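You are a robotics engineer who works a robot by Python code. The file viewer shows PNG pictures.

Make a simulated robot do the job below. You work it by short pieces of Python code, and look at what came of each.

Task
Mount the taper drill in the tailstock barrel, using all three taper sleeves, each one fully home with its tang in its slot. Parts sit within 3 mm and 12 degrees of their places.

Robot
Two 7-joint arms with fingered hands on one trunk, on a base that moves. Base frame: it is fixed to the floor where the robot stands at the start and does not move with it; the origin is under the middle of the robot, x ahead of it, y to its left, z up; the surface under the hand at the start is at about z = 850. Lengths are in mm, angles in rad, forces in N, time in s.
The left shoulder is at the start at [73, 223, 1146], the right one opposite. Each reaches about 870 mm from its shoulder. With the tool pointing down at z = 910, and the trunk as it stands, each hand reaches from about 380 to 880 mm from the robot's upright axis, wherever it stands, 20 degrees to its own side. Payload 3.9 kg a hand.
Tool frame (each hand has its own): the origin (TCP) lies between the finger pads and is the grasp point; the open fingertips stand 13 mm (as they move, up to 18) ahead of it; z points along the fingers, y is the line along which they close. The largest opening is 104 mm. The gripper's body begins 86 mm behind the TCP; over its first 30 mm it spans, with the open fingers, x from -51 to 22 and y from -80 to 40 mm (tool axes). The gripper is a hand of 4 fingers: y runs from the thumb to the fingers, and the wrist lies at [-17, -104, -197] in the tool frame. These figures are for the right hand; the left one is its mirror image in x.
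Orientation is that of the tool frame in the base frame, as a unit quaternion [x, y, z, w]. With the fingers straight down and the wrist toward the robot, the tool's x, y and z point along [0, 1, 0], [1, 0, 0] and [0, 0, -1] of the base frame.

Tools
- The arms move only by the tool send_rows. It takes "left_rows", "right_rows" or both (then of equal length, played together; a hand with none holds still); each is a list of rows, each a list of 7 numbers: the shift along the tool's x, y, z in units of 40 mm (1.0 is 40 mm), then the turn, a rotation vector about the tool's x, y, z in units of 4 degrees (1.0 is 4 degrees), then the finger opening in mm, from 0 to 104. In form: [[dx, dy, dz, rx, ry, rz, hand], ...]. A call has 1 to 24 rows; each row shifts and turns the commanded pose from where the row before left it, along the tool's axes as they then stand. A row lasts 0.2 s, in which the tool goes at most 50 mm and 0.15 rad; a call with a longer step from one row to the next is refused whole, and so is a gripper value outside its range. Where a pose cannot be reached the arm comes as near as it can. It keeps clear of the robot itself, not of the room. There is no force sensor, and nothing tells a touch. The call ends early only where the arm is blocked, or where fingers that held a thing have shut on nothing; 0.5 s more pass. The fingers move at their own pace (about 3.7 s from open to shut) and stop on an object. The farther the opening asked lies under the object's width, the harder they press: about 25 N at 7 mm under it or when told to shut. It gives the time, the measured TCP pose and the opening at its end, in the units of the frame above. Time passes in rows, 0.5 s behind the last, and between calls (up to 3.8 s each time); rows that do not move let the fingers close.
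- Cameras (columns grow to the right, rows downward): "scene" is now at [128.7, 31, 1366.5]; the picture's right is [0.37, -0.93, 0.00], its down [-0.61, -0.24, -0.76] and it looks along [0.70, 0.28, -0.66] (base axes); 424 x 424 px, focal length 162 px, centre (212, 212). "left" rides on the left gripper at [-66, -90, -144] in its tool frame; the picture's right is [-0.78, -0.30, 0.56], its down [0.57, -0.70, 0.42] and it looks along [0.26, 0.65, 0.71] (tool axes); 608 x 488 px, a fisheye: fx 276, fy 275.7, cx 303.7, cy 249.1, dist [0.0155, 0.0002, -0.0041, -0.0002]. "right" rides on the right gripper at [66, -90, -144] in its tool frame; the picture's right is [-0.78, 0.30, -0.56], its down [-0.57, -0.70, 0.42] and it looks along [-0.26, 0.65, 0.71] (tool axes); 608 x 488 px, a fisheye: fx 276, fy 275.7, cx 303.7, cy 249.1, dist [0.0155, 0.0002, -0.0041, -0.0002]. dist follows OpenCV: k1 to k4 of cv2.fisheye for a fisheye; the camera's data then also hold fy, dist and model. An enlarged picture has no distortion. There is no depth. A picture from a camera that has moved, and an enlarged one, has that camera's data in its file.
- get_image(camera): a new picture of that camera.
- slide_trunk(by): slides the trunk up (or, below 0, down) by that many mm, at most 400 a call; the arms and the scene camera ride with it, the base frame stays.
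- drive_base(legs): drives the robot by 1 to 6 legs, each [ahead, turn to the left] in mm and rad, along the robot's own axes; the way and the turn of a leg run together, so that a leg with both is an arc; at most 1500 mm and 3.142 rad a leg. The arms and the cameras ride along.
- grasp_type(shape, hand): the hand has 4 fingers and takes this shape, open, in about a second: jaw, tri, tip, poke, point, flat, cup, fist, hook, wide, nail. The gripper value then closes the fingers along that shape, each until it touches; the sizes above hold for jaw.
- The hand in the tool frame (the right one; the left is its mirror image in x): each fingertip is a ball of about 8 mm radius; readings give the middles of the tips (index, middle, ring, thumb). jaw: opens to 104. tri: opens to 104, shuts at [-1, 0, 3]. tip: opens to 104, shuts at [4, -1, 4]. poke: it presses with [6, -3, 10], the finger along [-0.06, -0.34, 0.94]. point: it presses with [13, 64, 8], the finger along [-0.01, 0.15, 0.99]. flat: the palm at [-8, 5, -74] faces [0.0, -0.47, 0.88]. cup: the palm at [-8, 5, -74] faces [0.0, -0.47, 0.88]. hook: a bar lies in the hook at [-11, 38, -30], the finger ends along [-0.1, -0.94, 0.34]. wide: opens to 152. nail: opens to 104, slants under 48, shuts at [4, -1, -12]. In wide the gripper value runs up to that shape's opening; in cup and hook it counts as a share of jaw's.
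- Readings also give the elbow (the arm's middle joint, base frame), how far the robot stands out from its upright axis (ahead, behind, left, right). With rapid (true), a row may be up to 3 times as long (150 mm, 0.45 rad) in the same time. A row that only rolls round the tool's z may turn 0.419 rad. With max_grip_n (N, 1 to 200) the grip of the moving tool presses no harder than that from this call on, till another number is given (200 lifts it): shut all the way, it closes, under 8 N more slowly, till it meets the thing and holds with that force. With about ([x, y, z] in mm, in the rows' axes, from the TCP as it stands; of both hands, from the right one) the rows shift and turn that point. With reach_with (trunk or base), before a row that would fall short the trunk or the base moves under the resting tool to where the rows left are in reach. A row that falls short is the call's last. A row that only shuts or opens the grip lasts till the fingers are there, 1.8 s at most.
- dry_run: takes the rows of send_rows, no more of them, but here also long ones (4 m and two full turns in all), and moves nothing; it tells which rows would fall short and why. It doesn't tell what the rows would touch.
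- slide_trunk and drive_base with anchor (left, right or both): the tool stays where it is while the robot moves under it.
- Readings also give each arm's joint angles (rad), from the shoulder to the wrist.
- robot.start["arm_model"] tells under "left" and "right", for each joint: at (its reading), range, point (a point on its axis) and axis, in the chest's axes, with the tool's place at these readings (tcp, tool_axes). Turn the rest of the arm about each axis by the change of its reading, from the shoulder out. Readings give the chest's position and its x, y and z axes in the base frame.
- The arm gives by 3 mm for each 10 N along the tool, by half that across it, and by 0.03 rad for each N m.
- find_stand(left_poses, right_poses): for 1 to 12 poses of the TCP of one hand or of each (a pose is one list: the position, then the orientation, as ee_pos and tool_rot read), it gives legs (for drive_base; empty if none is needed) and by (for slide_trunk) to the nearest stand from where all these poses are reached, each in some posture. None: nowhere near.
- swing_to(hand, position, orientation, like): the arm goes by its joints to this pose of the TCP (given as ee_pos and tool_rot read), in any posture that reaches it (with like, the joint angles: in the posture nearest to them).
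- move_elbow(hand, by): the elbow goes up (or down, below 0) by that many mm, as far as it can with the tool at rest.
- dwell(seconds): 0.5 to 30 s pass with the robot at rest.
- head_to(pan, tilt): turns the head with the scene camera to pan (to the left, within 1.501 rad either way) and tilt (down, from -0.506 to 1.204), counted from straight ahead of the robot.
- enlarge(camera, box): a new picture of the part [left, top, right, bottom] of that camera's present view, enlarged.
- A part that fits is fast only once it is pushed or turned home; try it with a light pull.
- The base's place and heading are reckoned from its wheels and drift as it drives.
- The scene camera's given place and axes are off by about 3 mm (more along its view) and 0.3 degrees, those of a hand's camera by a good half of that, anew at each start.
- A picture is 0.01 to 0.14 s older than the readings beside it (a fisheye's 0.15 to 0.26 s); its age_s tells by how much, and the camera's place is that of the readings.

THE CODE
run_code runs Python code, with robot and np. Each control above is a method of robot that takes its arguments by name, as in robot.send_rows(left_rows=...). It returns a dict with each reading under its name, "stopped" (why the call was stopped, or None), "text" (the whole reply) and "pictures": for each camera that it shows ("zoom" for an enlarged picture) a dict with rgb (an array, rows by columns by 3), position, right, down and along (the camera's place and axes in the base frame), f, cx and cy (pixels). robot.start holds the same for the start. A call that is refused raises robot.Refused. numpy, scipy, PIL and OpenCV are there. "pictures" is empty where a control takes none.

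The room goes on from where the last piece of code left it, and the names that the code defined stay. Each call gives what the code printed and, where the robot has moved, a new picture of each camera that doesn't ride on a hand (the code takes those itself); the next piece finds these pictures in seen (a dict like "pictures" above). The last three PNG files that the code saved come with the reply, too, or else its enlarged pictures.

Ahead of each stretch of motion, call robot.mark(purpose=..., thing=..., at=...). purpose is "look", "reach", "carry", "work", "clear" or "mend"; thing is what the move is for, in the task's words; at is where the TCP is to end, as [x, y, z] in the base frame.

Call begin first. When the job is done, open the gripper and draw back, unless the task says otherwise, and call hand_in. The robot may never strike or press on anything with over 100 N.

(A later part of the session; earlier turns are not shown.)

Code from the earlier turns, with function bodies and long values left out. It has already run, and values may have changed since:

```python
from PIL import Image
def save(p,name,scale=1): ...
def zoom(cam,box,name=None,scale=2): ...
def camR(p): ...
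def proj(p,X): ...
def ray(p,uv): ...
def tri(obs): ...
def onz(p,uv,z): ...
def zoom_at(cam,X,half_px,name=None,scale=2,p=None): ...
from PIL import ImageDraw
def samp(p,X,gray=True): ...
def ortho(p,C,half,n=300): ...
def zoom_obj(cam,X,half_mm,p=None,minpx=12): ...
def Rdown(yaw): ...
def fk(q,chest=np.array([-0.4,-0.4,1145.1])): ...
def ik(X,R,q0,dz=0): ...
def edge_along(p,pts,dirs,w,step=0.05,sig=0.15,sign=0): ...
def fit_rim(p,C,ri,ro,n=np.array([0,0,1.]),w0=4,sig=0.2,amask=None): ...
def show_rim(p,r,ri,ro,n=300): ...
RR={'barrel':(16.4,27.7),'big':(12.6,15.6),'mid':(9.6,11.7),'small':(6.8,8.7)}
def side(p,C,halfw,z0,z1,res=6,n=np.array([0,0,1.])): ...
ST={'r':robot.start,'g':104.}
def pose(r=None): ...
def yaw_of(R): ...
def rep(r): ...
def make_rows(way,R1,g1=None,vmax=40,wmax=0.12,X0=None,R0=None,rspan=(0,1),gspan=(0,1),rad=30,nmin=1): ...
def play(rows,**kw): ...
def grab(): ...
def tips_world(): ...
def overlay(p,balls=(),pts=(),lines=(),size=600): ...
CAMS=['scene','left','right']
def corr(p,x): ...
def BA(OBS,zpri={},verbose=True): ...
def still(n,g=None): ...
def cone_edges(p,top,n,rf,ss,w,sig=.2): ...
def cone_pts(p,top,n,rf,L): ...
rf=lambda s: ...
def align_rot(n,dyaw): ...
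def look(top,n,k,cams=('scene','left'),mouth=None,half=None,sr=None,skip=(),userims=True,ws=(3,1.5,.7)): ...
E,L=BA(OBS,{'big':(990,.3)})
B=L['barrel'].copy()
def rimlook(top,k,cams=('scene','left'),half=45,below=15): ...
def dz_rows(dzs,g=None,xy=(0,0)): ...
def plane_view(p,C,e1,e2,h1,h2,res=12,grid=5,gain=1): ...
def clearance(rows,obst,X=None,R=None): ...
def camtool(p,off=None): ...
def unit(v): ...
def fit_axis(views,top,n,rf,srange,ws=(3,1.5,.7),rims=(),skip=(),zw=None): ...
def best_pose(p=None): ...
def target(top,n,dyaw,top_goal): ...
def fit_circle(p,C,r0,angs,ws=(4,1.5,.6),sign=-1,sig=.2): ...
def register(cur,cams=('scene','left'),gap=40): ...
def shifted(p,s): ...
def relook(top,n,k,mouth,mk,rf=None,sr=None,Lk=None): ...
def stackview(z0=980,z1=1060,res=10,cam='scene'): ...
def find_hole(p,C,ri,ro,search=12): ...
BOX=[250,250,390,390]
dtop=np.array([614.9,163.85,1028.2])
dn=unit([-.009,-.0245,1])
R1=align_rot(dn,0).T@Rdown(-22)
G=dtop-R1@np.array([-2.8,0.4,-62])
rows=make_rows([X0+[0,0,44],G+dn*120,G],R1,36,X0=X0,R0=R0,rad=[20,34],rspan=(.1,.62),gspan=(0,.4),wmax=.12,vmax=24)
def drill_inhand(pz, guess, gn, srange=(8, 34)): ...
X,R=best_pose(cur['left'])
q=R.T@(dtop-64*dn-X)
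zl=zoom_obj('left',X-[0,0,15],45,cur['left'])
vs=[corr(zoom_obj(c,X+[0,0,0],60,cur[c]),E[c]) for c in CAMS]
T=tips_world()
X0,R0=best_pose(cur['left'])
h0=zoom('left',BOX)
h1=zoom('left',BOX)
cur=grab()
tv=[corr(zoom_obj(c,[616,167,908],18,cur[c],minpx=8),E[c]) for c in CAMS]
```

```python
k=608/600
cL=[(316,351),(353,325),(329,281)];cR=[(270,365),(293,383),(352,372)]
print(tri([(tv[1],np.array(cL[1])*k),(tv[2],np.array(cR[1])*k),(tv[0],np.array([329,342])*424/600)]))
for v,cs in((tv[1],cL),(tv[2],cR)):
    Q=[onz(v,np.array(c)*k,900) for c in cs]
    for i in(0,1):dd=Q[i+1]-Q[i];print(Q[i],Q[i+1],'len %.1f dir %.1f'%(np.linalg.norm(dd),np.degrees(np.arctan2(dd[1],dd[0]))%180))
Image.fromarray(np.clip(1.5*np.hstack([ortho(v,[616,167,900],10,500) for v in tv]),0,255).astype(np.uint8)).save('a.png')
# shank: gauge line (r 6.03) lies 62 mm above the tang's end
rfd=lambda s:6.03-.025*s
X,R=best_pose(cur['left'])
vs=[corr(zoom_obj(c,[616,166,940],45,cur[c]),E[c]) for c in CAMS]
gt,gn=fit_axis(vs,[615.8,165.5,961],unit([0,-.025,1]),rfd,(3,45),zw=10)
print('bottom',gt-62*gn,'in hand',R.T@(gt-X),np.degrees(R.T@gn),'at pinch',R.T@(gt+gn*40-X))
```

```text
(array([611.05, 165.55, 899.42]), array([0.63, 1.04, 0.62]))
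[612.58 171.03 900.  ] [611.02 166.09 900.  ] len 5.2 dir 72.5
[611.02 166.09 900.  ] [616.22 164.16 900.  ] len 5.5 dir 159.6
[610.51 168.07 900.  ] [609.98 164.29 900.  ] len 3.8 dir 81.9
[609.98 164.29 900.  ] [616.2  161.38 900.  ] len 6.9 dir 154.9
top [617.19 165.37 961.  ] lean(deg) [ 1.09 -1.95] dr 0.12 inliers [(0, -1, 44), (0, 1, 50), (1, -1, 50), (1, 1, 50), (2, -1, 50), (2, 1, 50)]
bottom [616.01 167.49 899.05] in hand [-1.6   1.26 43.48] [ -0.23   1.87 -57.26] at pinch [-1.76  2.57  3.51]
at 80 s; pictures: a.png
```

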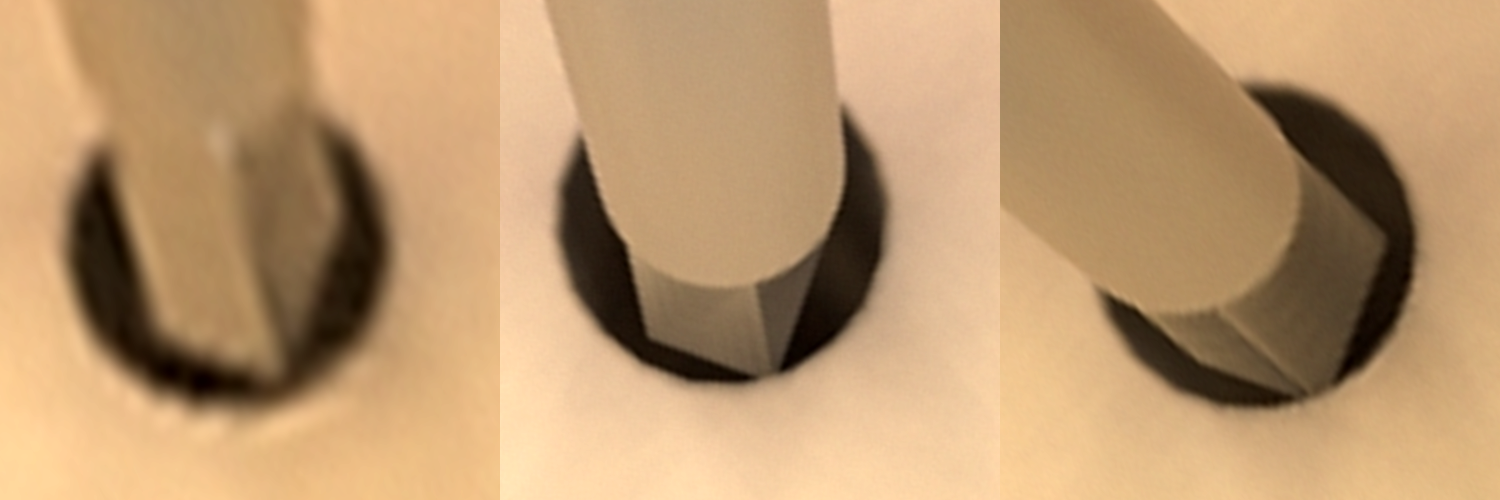

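```python
X0,R0=best_pose(cur['left']);gt=np.array([616.6,165.2,961]);gn=unit([.012,-.032,1]);inhand=(R0.T@(gt-X0),R0.T@gn)
S3=np.array([449.25,220.6,1045.5]);A3=94.7
X1,R1=target(gt,gn,A3-161.3,S3+[0,0,62+11])
rows=make_rows([X0+gn*60,[540,197,1166],X1],R1,X0=X0,R0=R0,rad=[40,45],vmax=24,wmax=.11,rspan=(.08,.95));print(len(rows),ST['path'])
d=robot.dry_run(left_rows=rows+[[0,0,80/40,0,0,0,0]]);print(d['text'])
assert 'every row is in reach' in d['text']
robot.mark(purpose='carry',thing='taper drill',at=(X1-[0,0,73]).tolist())
r=play(rows)
def drill_look(gt,gn,sr=(3,45)):
    cur=grab();ST['cur']=cur;sh=register(cur);cams=('scene','left')
    vs=[shifted(corr(zoom_obj(c,gt-gn*22,58,cur[c]),E[c]),sh[c]) for c in cams]
    for c in cams:
        z=shifted(corr(zoom_obj(c,S3,18,cur[c]),E[c]),sh[c]);az=np.degrees(np.arctan2(*(B-z['position'])[1::-1]))
        print(' mouth',c,fit_rim(z,S3,*RR['small'],w0=2,amask=lambda a:np.abs((a-az+180)%360-180)>45))
    gt,gn=fit_axis(vs,gt,gn,rfd,sr,zw=10,ws=(4,2,1,.6));print('bottom',gt-62*gn)
    a=np.radians(np.arange(0,360,6));ex=np.concatenate([S3+r*np.c_[np.cos(a),np.sin(a),0*a] for r in RR['small']])
    Image.fromarray(np.hstack([overlay(v,pts=list(cone_pts(v,gt+45*gn,gn,lambda s:np.minimum(6.03,rfd(s-45)),107))+list(ex),size=800) for v in vs])).save('a.png')
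    tv=[shifted(corr(zoom_obj(c,S3+[0,0,10],18,cur[c],minpx=8),E[c]),sh[c]) for c in cams];ST['tv']=tv;ST['vs']=vs
    Image.fromarray(np.hstack([overlay(v,size=800) for v in tv])).save('b.png')
    Image.fromarray(np.hstack([ortho(v,np.r_[S3[:2],gt[2]-62],12,600) for v in tv])).save('c.png')
    return gt,gn
X,R=best_pose();gt,gn=drill_look(X+R@inhand[0],R@inhand[1]);print('in hand',R.T@(gt-X),np.degrees(R.T@gn))
```

```text
16 [[ 616.25  166.43 1008.02]
 [ 616.38  166.09 1018.55]
 [ 616.06  165.77 1036.1 ]
 [ 612.54  166.83 1056.83]
 [ 605.23  169.64 1076.36]
 [ 594.55  174.04 1093.96]
 [ 582.23  179.23 1110.26]
 [ 569.89  184.42 1126.55]
 [ 556.75  189.78 1142.1 ]
 [ 540.65  195.67 1154.28]
 [ 521.98  201.85 1161.7 ]
 [ 501.99  207.94 1164.11]
 [ 481.75  213.78 1163.33]
 [ 464.89  218.64 1162.55]
 [ 454.77  221.55 1162.09]
 [ 451.4   222.53 1161.93]]
every row is in reach
left fingertips at the last pose, as now bent (base frame): [[443.0, 209.0, 1078.0], [462.0, 219.0, 1080.0], [481.0, 228.0, 1146.0], [452.0, 231.0, 1079.0]]
t 83.5 stopped None pos [ 449.9  223.1 1161.4] yaw -88.85 z-axis(deg) [-0.33 -1.26] grip 3.2
  tips [[-7.6, 11.0, 4.1], [10.9, 0.9, 1.3], [29.9, -4.7, -63.8], [-0.2, -9.5, 1.6]] q [0.846, 1.271, -0.044, 1.948, 2.194, -1.759, -0.497] chest [1.1, -0.1, 1145.7]
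scene barrel seen at [449.5  220.45 987.87] r 27.38 120 shift [-0.12  0.07 -0.07]
left barrel seen at [448.89 221.43 987.87] r 27.34 140 shift [ 0.36 -0.85  0.33]
 mouth scene {'C': array([ 449.05,  220.68, 1045.5 ]), 'sc': np.float64(0.9945612963997932), 'ang': np.float64(94.625), 'm': [np.float64(94.5), np.float64(274.75)], 'rms': np.float64(0.03573165011770696)}
 mouth left {'C': array([ 449.15,  220.82, 1045.5 ]), 'sc': np.float64(0.9991073105534348), 'ang': np.float64(94.5), 'm': [np.float64(95.0), np.float64(274.0)], 'rms': np.float64(0.006729686992938966)}
top [ 448.46  223.58 1117.81] lean(deg) [-0.05 -2.27] dr -0.03 inliers [(0, -1, 50), (0, 1, 49), (1, -1, 50), (1, 1, 50)]
bottom [ 448.51  226.03 1055.86]
in hand [-1.43 -0.89 43.43] [ -0.47   3.55 -57.18]
at 84 s; pictures: scene, a.png, b.png, c.png
```

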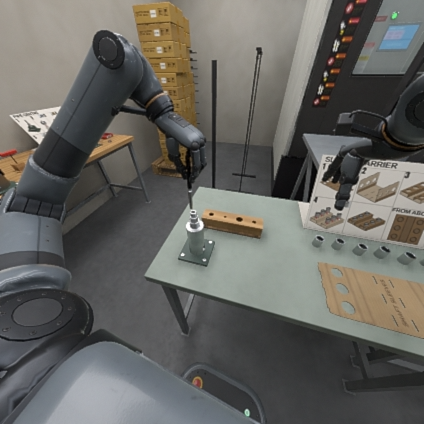

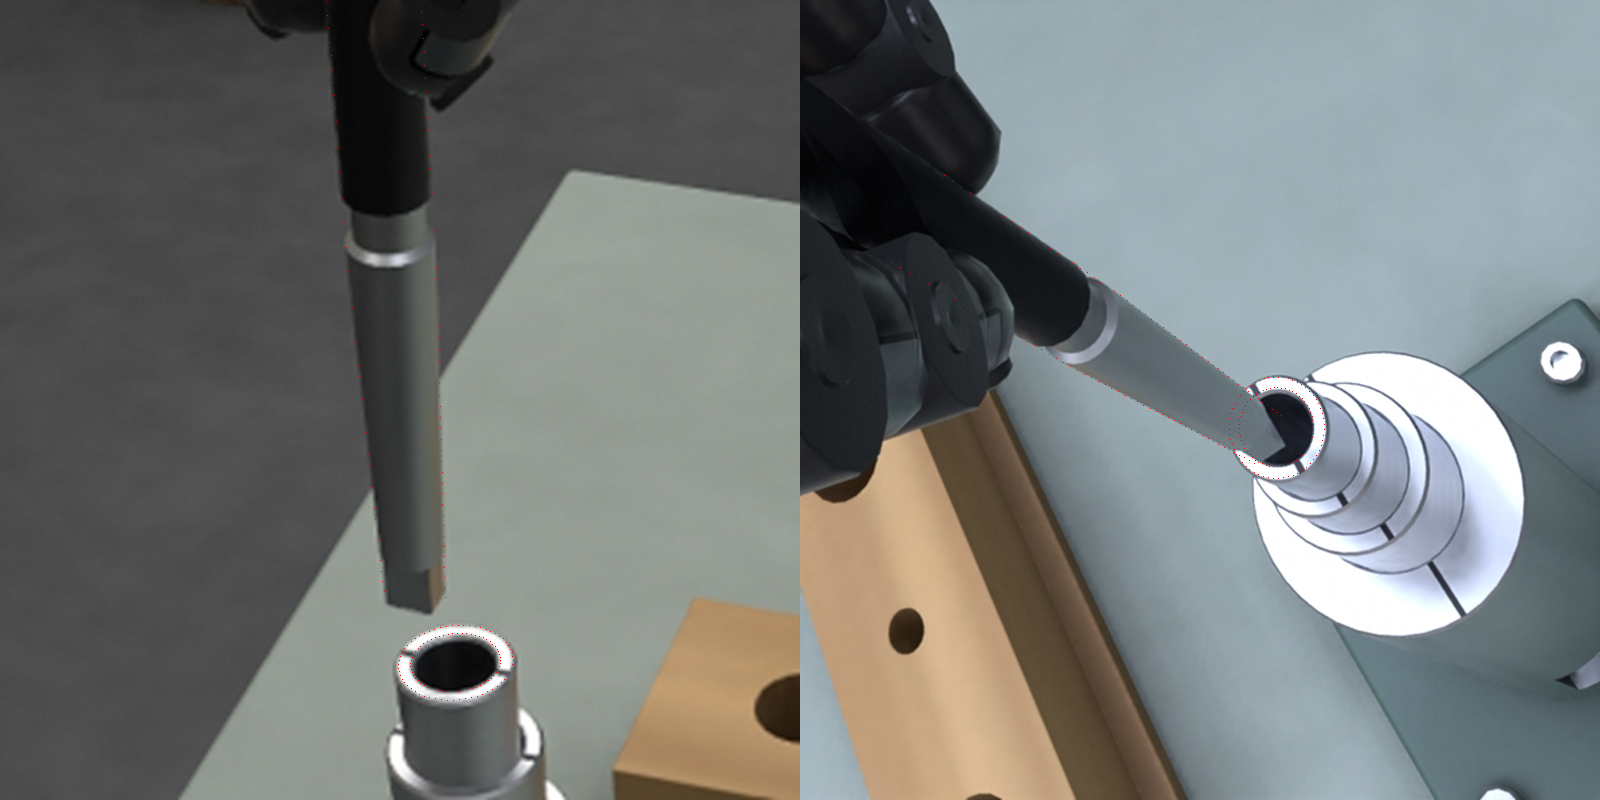

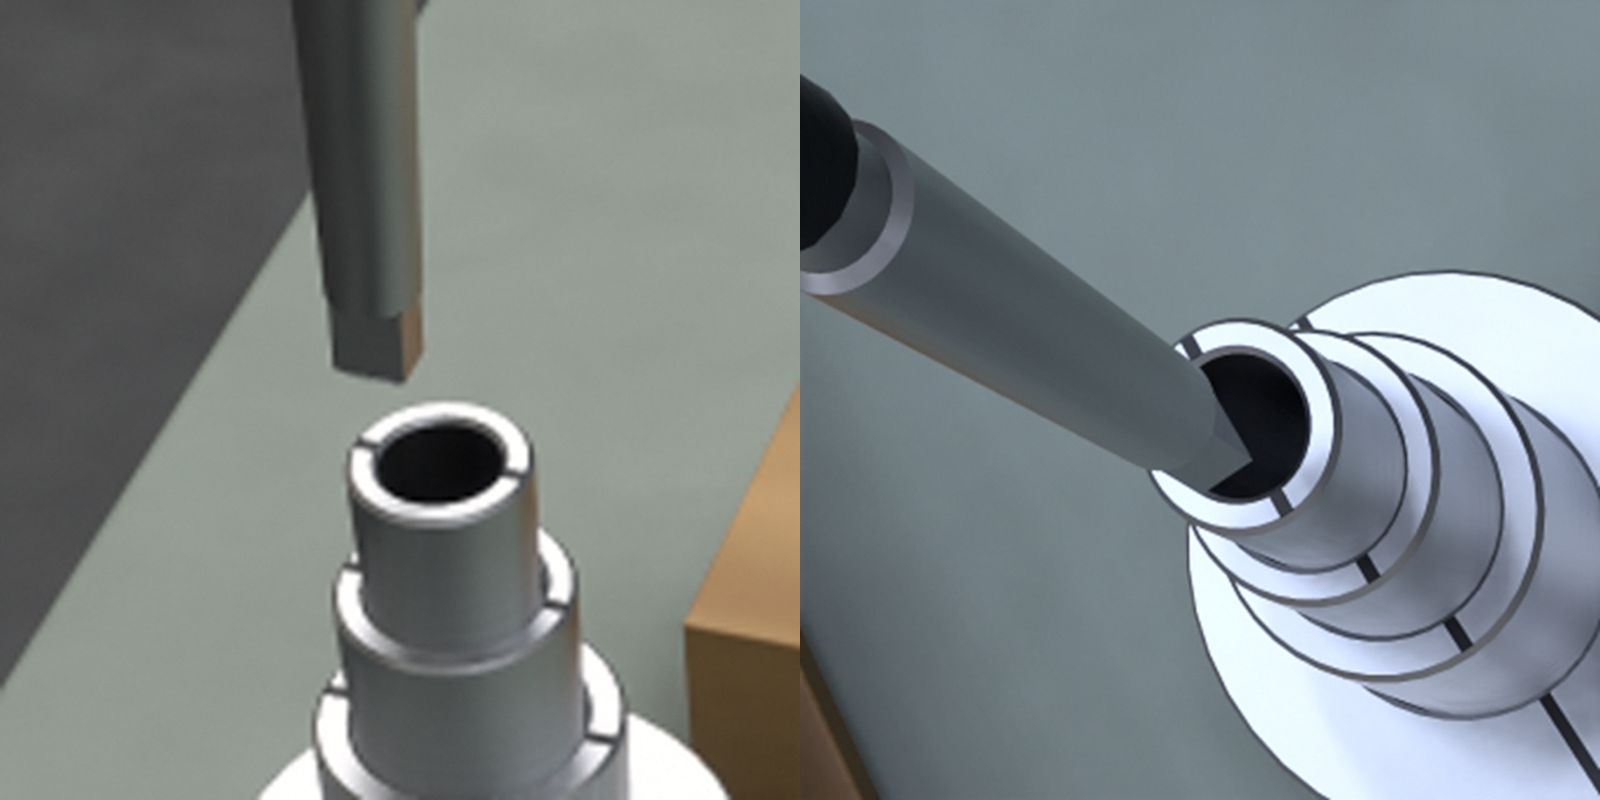

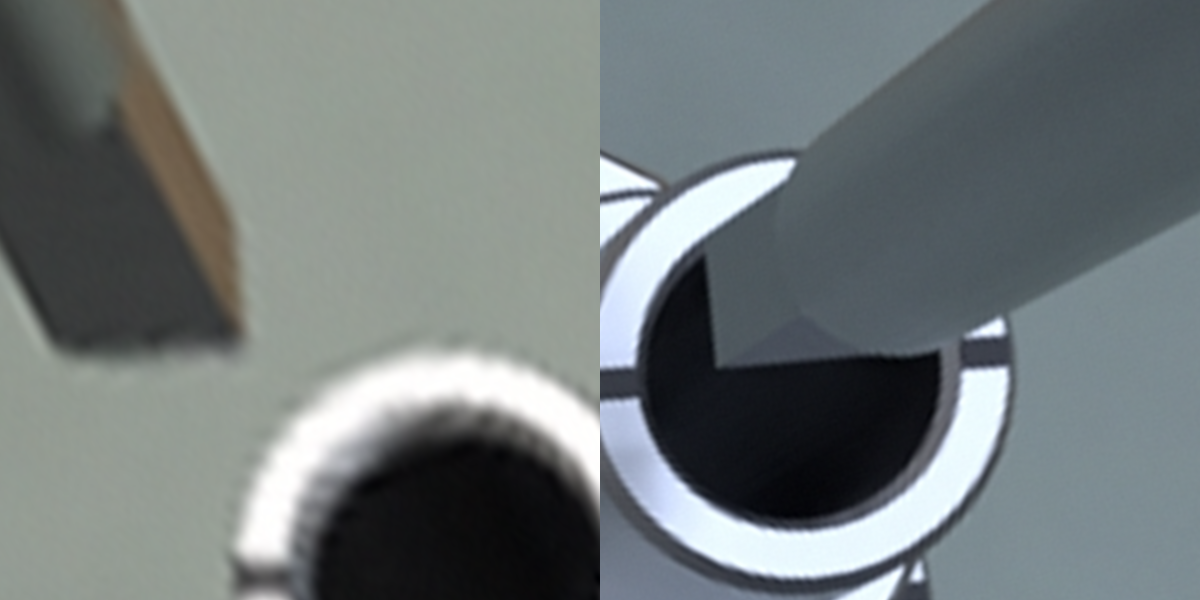

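```python
h2=zoom('left',BOX)
X0,R0=best_pose(ST['cur']['left']);gt=gt+[0,-.15,0];inhand=(R0.T@(gt-X0),R0.T@gn)
Xa,R1=target(gt,gn,-0.3,[449.15,220.5,1045.5+62+3])
rows=make_rows([Xa],R1,X0=X0,R0=R0,vmax=4,wmax=.025)
d=robot.dry_run(left_rows=rows+make_rows([Xa-[0,0,72]],R1,X0=Xa,R0=R1));print(d['text']);assert 'every row is in reach' in d['text']
r=play(rows)
h3=zoom('left',BOX)
X,R=best_pose();gt,gn=drill_look(X+R@inhand[0],R@inhand[1]);print('in hand',R.T@(gt-X),np.degrees(R.T@gn))
Image.fromarray(np.hstack([h['rgb'][150:400,280:540] for h in(h0,h1,h2,h3)])).resize((1560,375)).save('d.png')
```

```text
every row is in reach
left fingertips at the last pose, as now bent (base frame): [[445.0, 210.0, 1079.0], [463.0, 221.0, 1081.0], [483.0, 230.0, 1146.0], [452.0, 231.0, 1080.0]]
t 84.3 stopped None pos [ 452.1  222.5 1154. ] yaw -89.30 z-axis(deg) [-0.21 -3.44] grip 3.2
  tips [[-7.6, 11.0, 4.1], [10.9, 0.9, 1.3], [29.9, -4.7, -63.8], [-0.2, -9.5, 1.6]] q [0.799, 1.264, -0.017, 1.955, 2.199, -1.733, -0.524] chest [0.9, 0.1, 1145.7]
scene barrel seen at [449.53 220.34 987.87] r 27.38 121 shift [-0.16  0.17 -0.05]
left barrel seen at [449.27 220.74 987.87] r 27.35 140 shift [ 0.03 -0.23  0.08]
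 mouth scene {'C': array([ 449.03,  220.67, 1045.5 ]), 'sc': np.float64(0.9941769384091593), 'ang': np.float64(94.625), 'm': [np.float64(94.25), np.float64(275.0)], 'rms': np.float64(0.0490721271849317)}
 mouth left {'C': array([ 449.  ,  221.03, 1045.5 ]), 'sc': np.float64(0.9983941738306351), 'ang': np.float64(93.75), 'm': [np.float64(94.25), np.float64(273.25)], 'rms': np.float64(0.013173924470114784)}
top [ 449.33  221.03 1110.73] lean(deg) [-0.27 -0.18] dr 0.03 inliers [(0, -1, 50), (0, 1, 49), (1, -1, 50), (1, 1, 50)]
bottom [ 449.62  221.22 1048.73]
in hand [-1.97 -0.53 43.45] [ -0.52   3.57 -57.18]
at 84 s; pictures: scene, b.png, c.png, d.png
```

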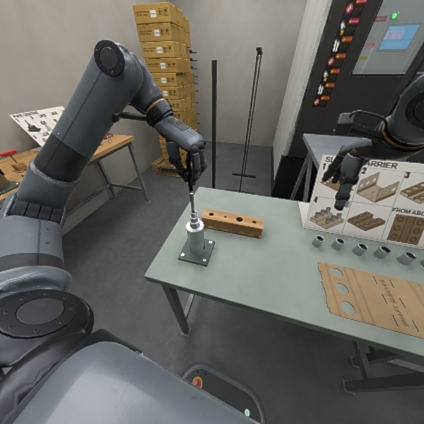

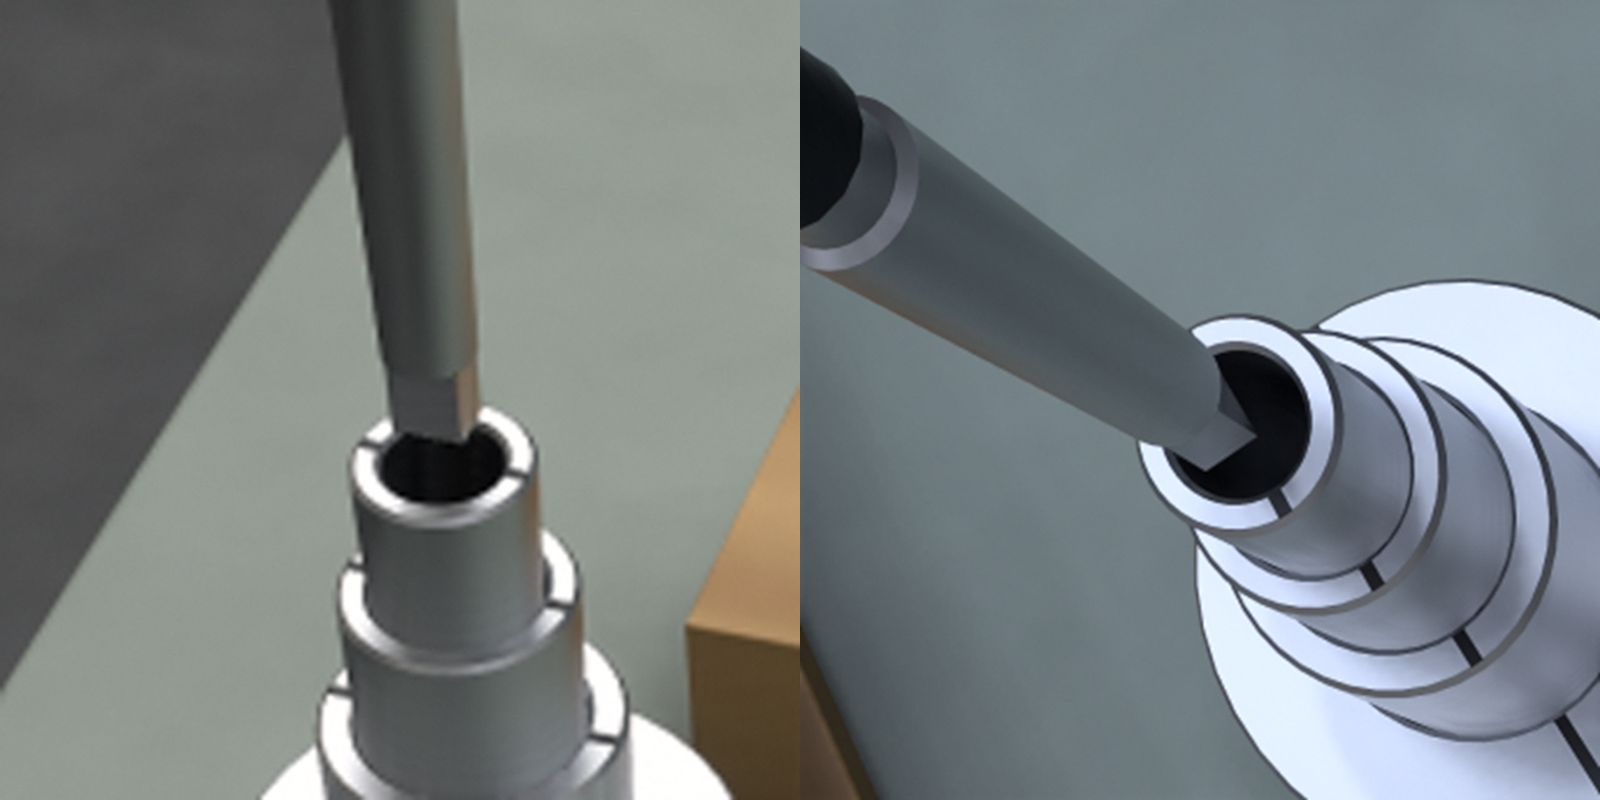

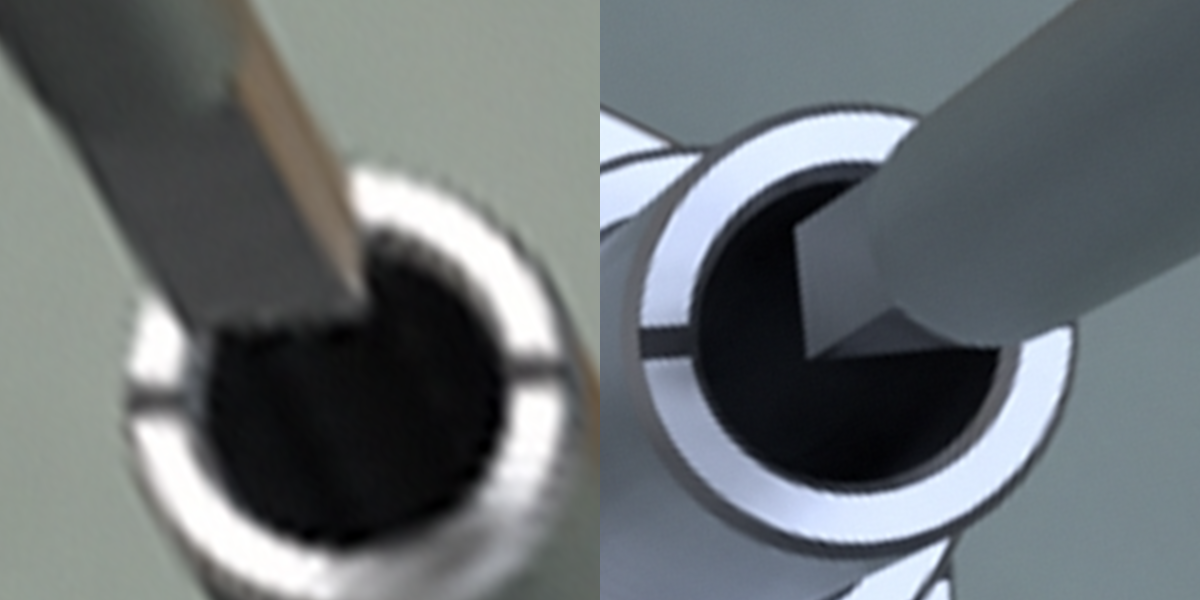

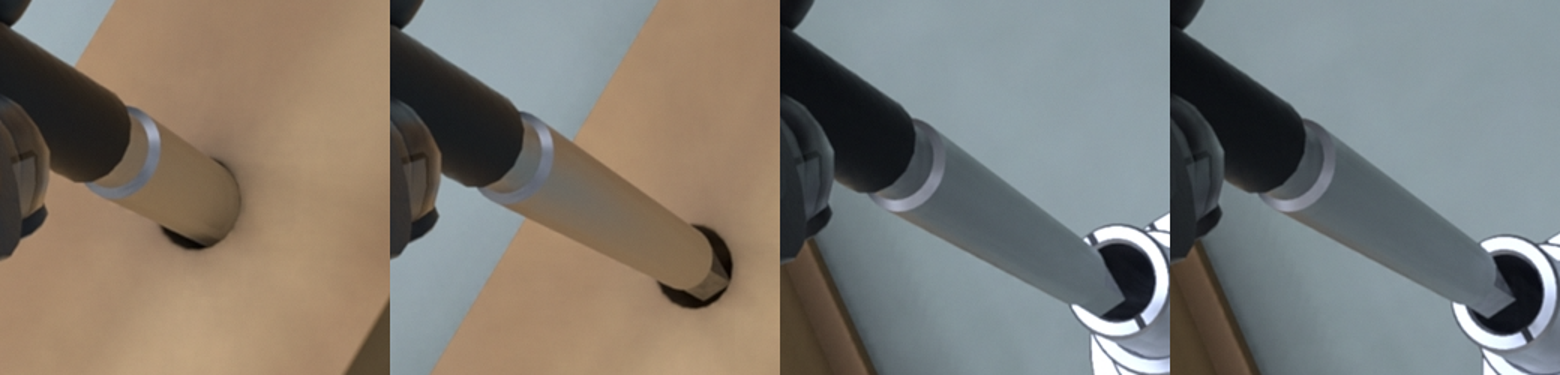

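```python
X0,R0=best_pose(ST['cur']['left']);Xb=X0+[-.35,-.45,-64]
robot.mark(purpose='carry',thing='taper drill',at=Xb.tolist())
r=play(make_rows([X0+[-.35,-.45,-4],Xb],R0,X0=X0,R0=R0,vmax=8,rad=2))
h4=zoom('left',BOX);sv2=stackview(1020,1100)
Image.fromarray(sv2).save('a.png');Image.fromarray(np.hstack([h3['rgb'],h4['rgb']])).save('b.png')
```

```text
t 86.9 stopped None pos [ 451.5  221.1 1089.6] yaw -89.30 z-axis(deg) [-0.21 -3.44] grip 3.2
  tips [[-7.6, 11.0, 4.1], [10.9, 0.9, 1.3], [29.9, -4.7, -63.8], [-0.2, -9.5, 1.6]] q [0.602, 1.26, 0.002, 2.054, 2.128, -1.634, -0.607] chest [1.0, -0.2, 1146.1]
at 87 s; pictures: scene, a.png, b.png
```

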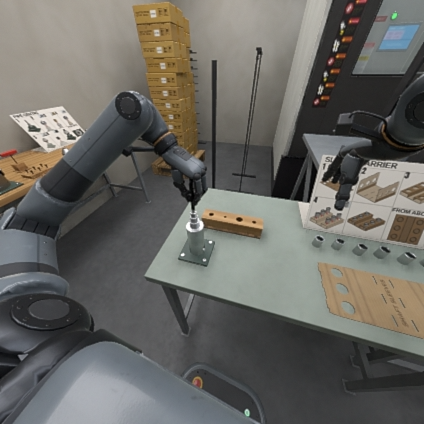

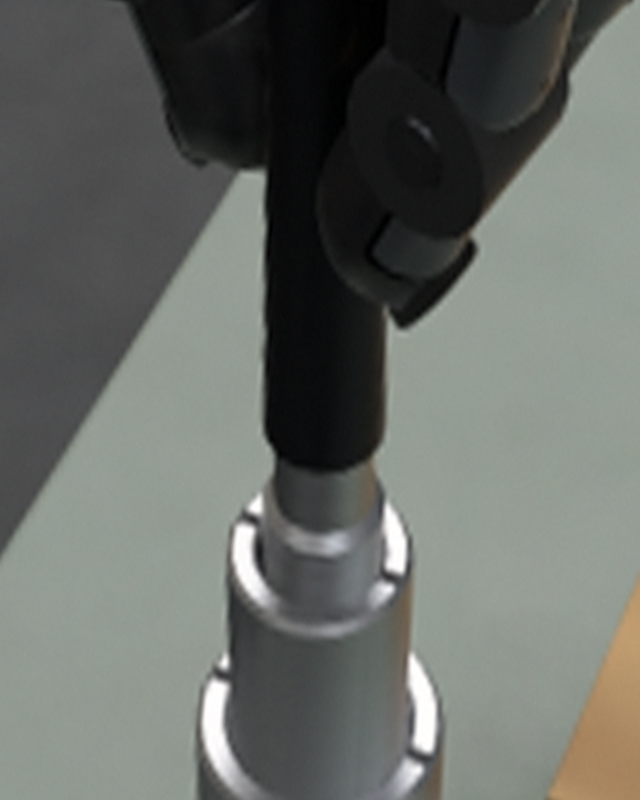

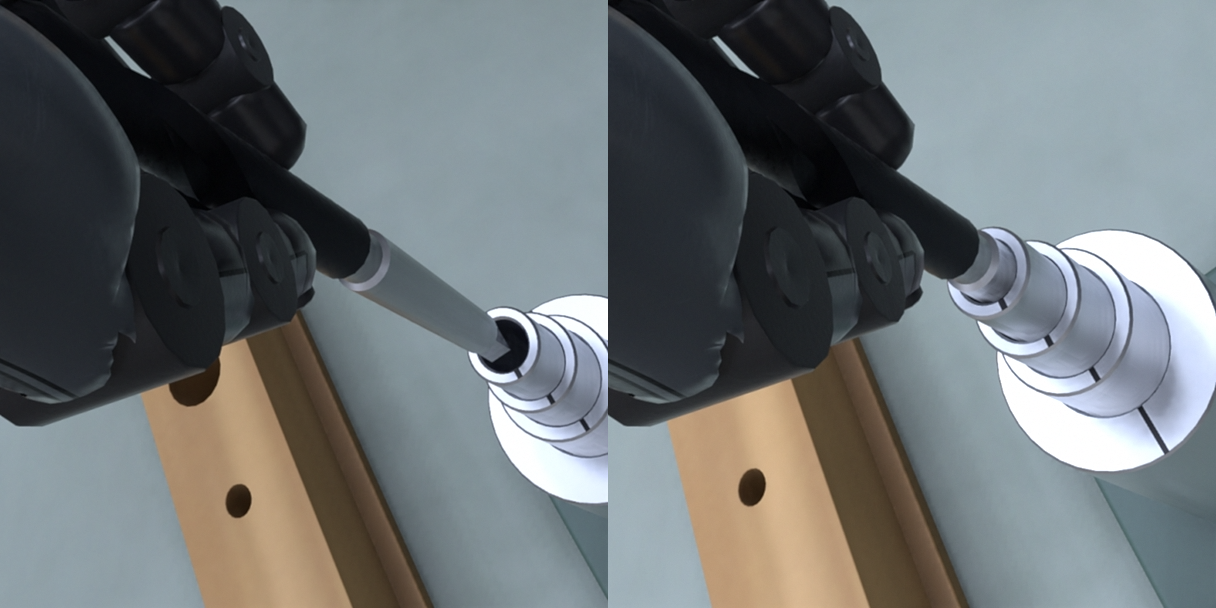

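```python
robot.mark(purpose='work',thing='taper drill',at=[451.5,221.3,1086])
r=play(dz_rows([-1,-1.5,-2,-2,-1.5])+still(1),max_grip_n=20)
h5=zoom('left',BOX);sv3=stackview(1020,1100)
Image.fromarray(np.hstack([sv2,sv3])).save('a.png');Image.fromarray(np.hstack([h4['rgb'],h5['rgb']])).save('b.png')
```

```text
t 88.2 stopped None pos [ 450.4  221.2 1085.8] yaw -89.19 z-axis(deg) [-0.09 -3.44] grip 0.5
  tips [[-8.7, 11.9, 3.8], [11.4, -2.1, 0.3], [29.9, -4.7, -63.8], [0.2, -9.0, 1.7]] q [0.585, 1.26, 0.005, 2.061, 2.119, -1.627, -0.614] chest [0.6, -0.3, 1146.2]
at 88 s; pictures: scene, a.png, b.png
```

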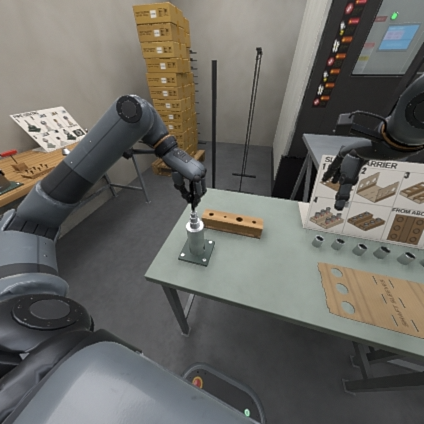

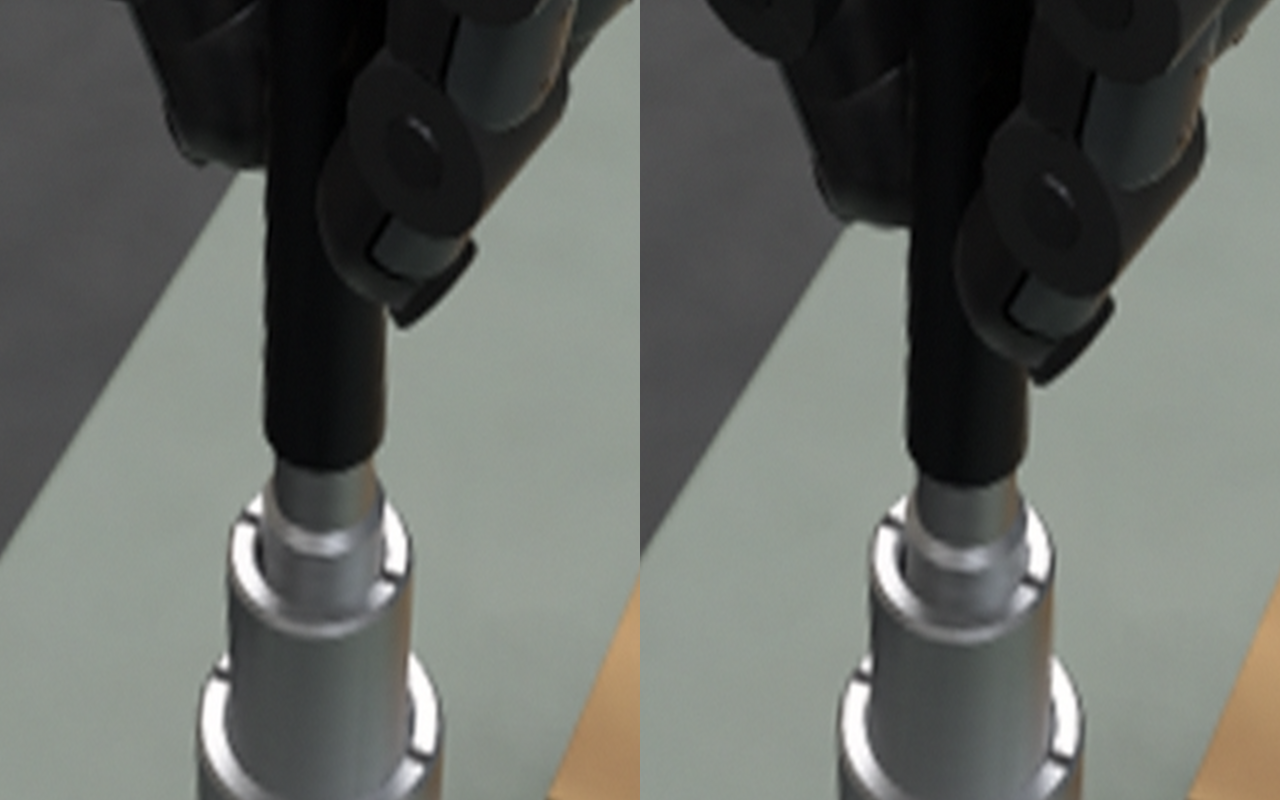

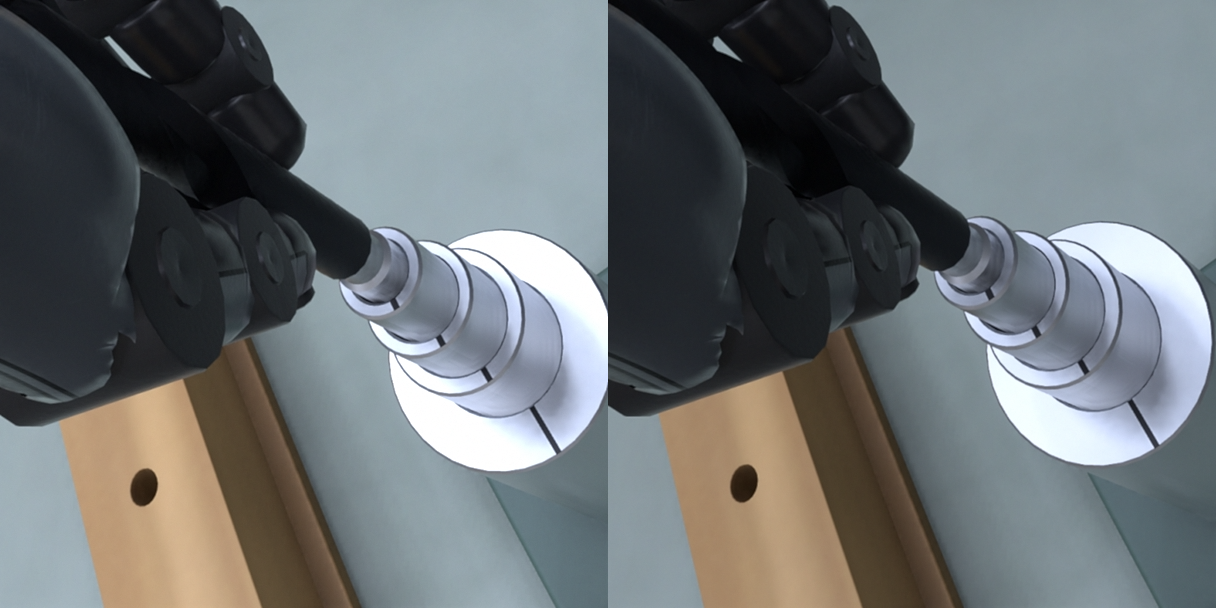

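```python
robot.mark(purpose='clear',thing='taper drill',at=[458,310,1192])
X0,R0=best_pose();Xs=X0+[0,0,-1]
rows=dz_rows([3],g=20)+still(1,50)
ST['g']=50.
rows+=make_rows([Xs+[0,0,106],[458,310,1192]],Rdown(-70),70,X0=Xs,R0=R0,rad=20,vmax=24,rspan=(.5,1))
d=robot.dry_run(left_rows=rows);print(d['text'],ST['path']);assert 'every row is in reach' in d['text']
r=play(rows,max_grip_n=200)
cur=grab();sh=register(cur,cams=('scene',))
for k,zz in(('big',1010.5),('mid',1028.5),('small',1045.5)):
    z=shifted(corr(zoom_obj('scene',[B[0],B[1],zz],RR[k][1]*1.4+6,cur['scene']),E['scene']),sh['scene'])
    q=fit_rim(z,[B[0],B[1],zz],*RR[k],w0=1,amask=lambda a:np.abs((a-30+180)%360-180)>55);print(k,q)
pv=shifted(corr(zoom_obj('scene',[B[0],B[1],1070],100,cur['scene']),E['scene']),sh['scene'])
im=Image.fromarray(side(pv,B,40,955,1170,5));dr=ImageDraw.Draw(im)
for zz in(988,1010.5,1028.5,1045.5,1153.7):
    y=(1170-zz)*5;dr.line([(0,y),(60,y)],fill=(255,255,0));dr.line([(190,y),(210,y)],fill=(255,0,0));dr.text((2,y-12),str(zz),fill=(255,255,0))
im.save('a.png')
zoom('scene',[165,175,280,290],'b.png')
```

```text
every row is in reach
left fingertips at the last pose, as now bent (base frame): [[456.0, 296.0, 1189.0], [469.0, 316.0, 1193.0], [486.0, 324.0, 1257.0], [456.0, 318.0, 1191.0]] [[ 450.32  221.24 1088.14]
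 [ 450.32  221.24 1099.87]
 [ 450.32  221.24 1119.43]
 [ 450.32  221.24 1142.9 ]
 [ 450.32  221.24 1166.36]
 [ 450.98  228.76 1187.39]
 [ 452.95  251.56 1190.83]
 [ 454.97  274.94 1191.3 ]
 [ 456.65  294.42 1191.69]
 [ 457.66  306.1  1191.92]
 [ 458.    310.   1192.  ]]
t 92.4 stopped None pos [ 456.8  309.9 1192. ] yaw -70.19 z-axis(deg) [-0.21 -0.15] grip 67.6
  tips [[-10.7, 42.2, 3.6], [10.7, 43.0, 1.8], [29.8, -6.4, -53.7], [0.5, -42.6, 3.5]] q [0.707, 1.456, 0.119, 1.848, 2.164, -1.761, -0.422] chest [-0.3, 0.1, 1145.0]
scene barrel seen at [449.51 220.36 987.87] r 27.38 120 shift [-0.14  0.15 -0.05]
big {'C': array([ 448.98,  220.19, 1010.5 ]), 'sc': np.float64(1.0007015588959585), 'ang': np.float64(97.0), 'm': [np.float64(96.0), np.float64(278.0)], 'rms': np.float64(0.07398785942753694)}
mid {'C': array([ 449.2 ,  220.45, 1028.5 ]), 'sc': np.float64(1.0036824668081448), 'ang': np.float64(96.0), 'm': [np.float64(95.5), np.float64(276.5)], 'rms': np.float64(0.048758650674725956)}
small {'C': array([ 449.29,  220.51, 1045.5 ]), 'sc': np.float64(0.9945304405121073), 'ang': np.float64(94.75), 'm': [np.float64(94.5), np.float64(275.0)], 'rms': np.float64(0.049555888113775204)}
at 92 s; pictures: scene, a.png, b.png
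```

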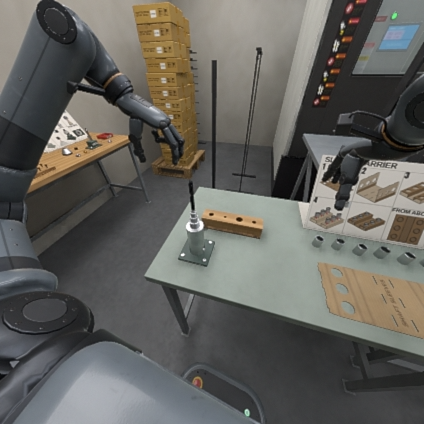

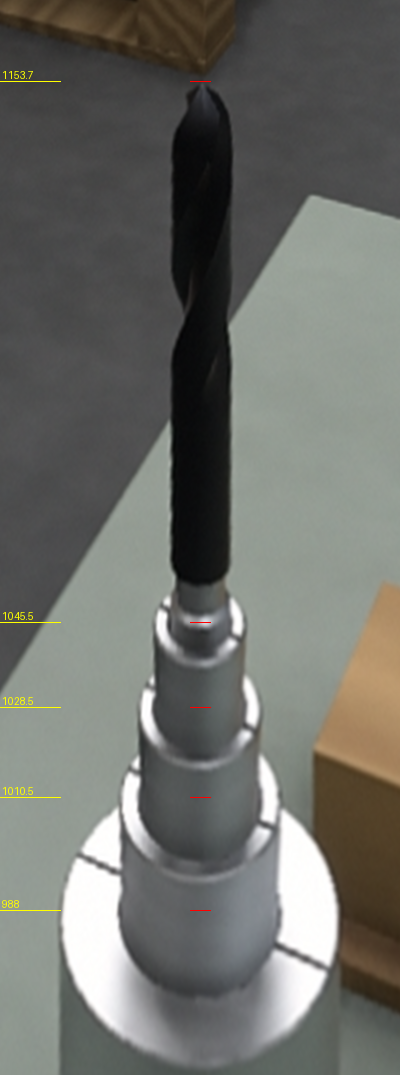

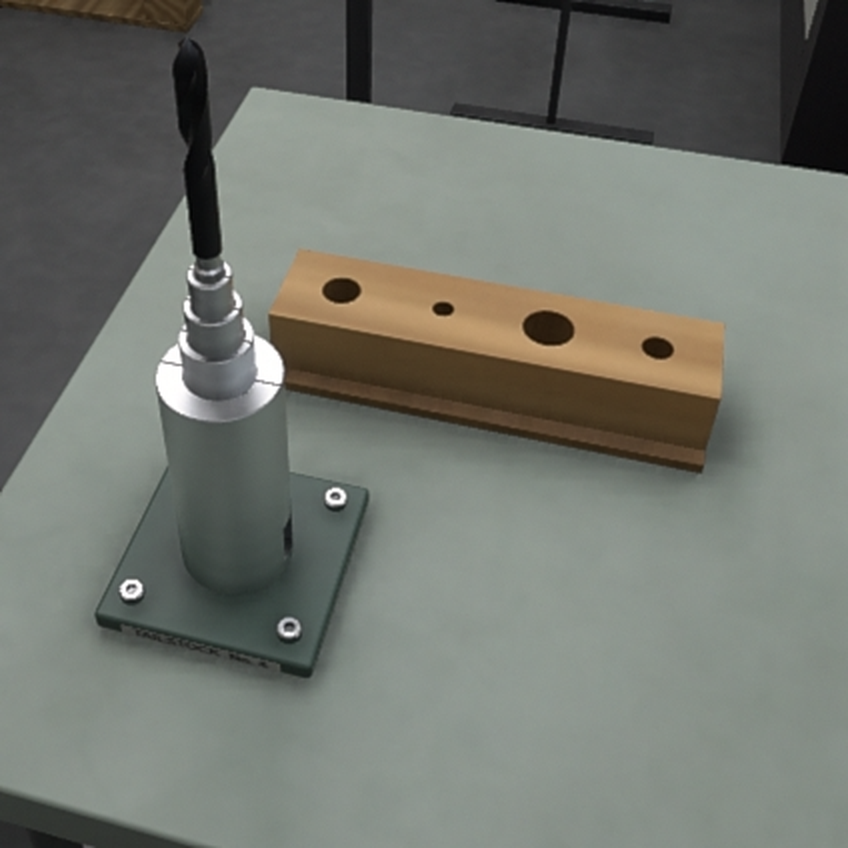

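Request:
hand_in()

```text
Handed in.
```

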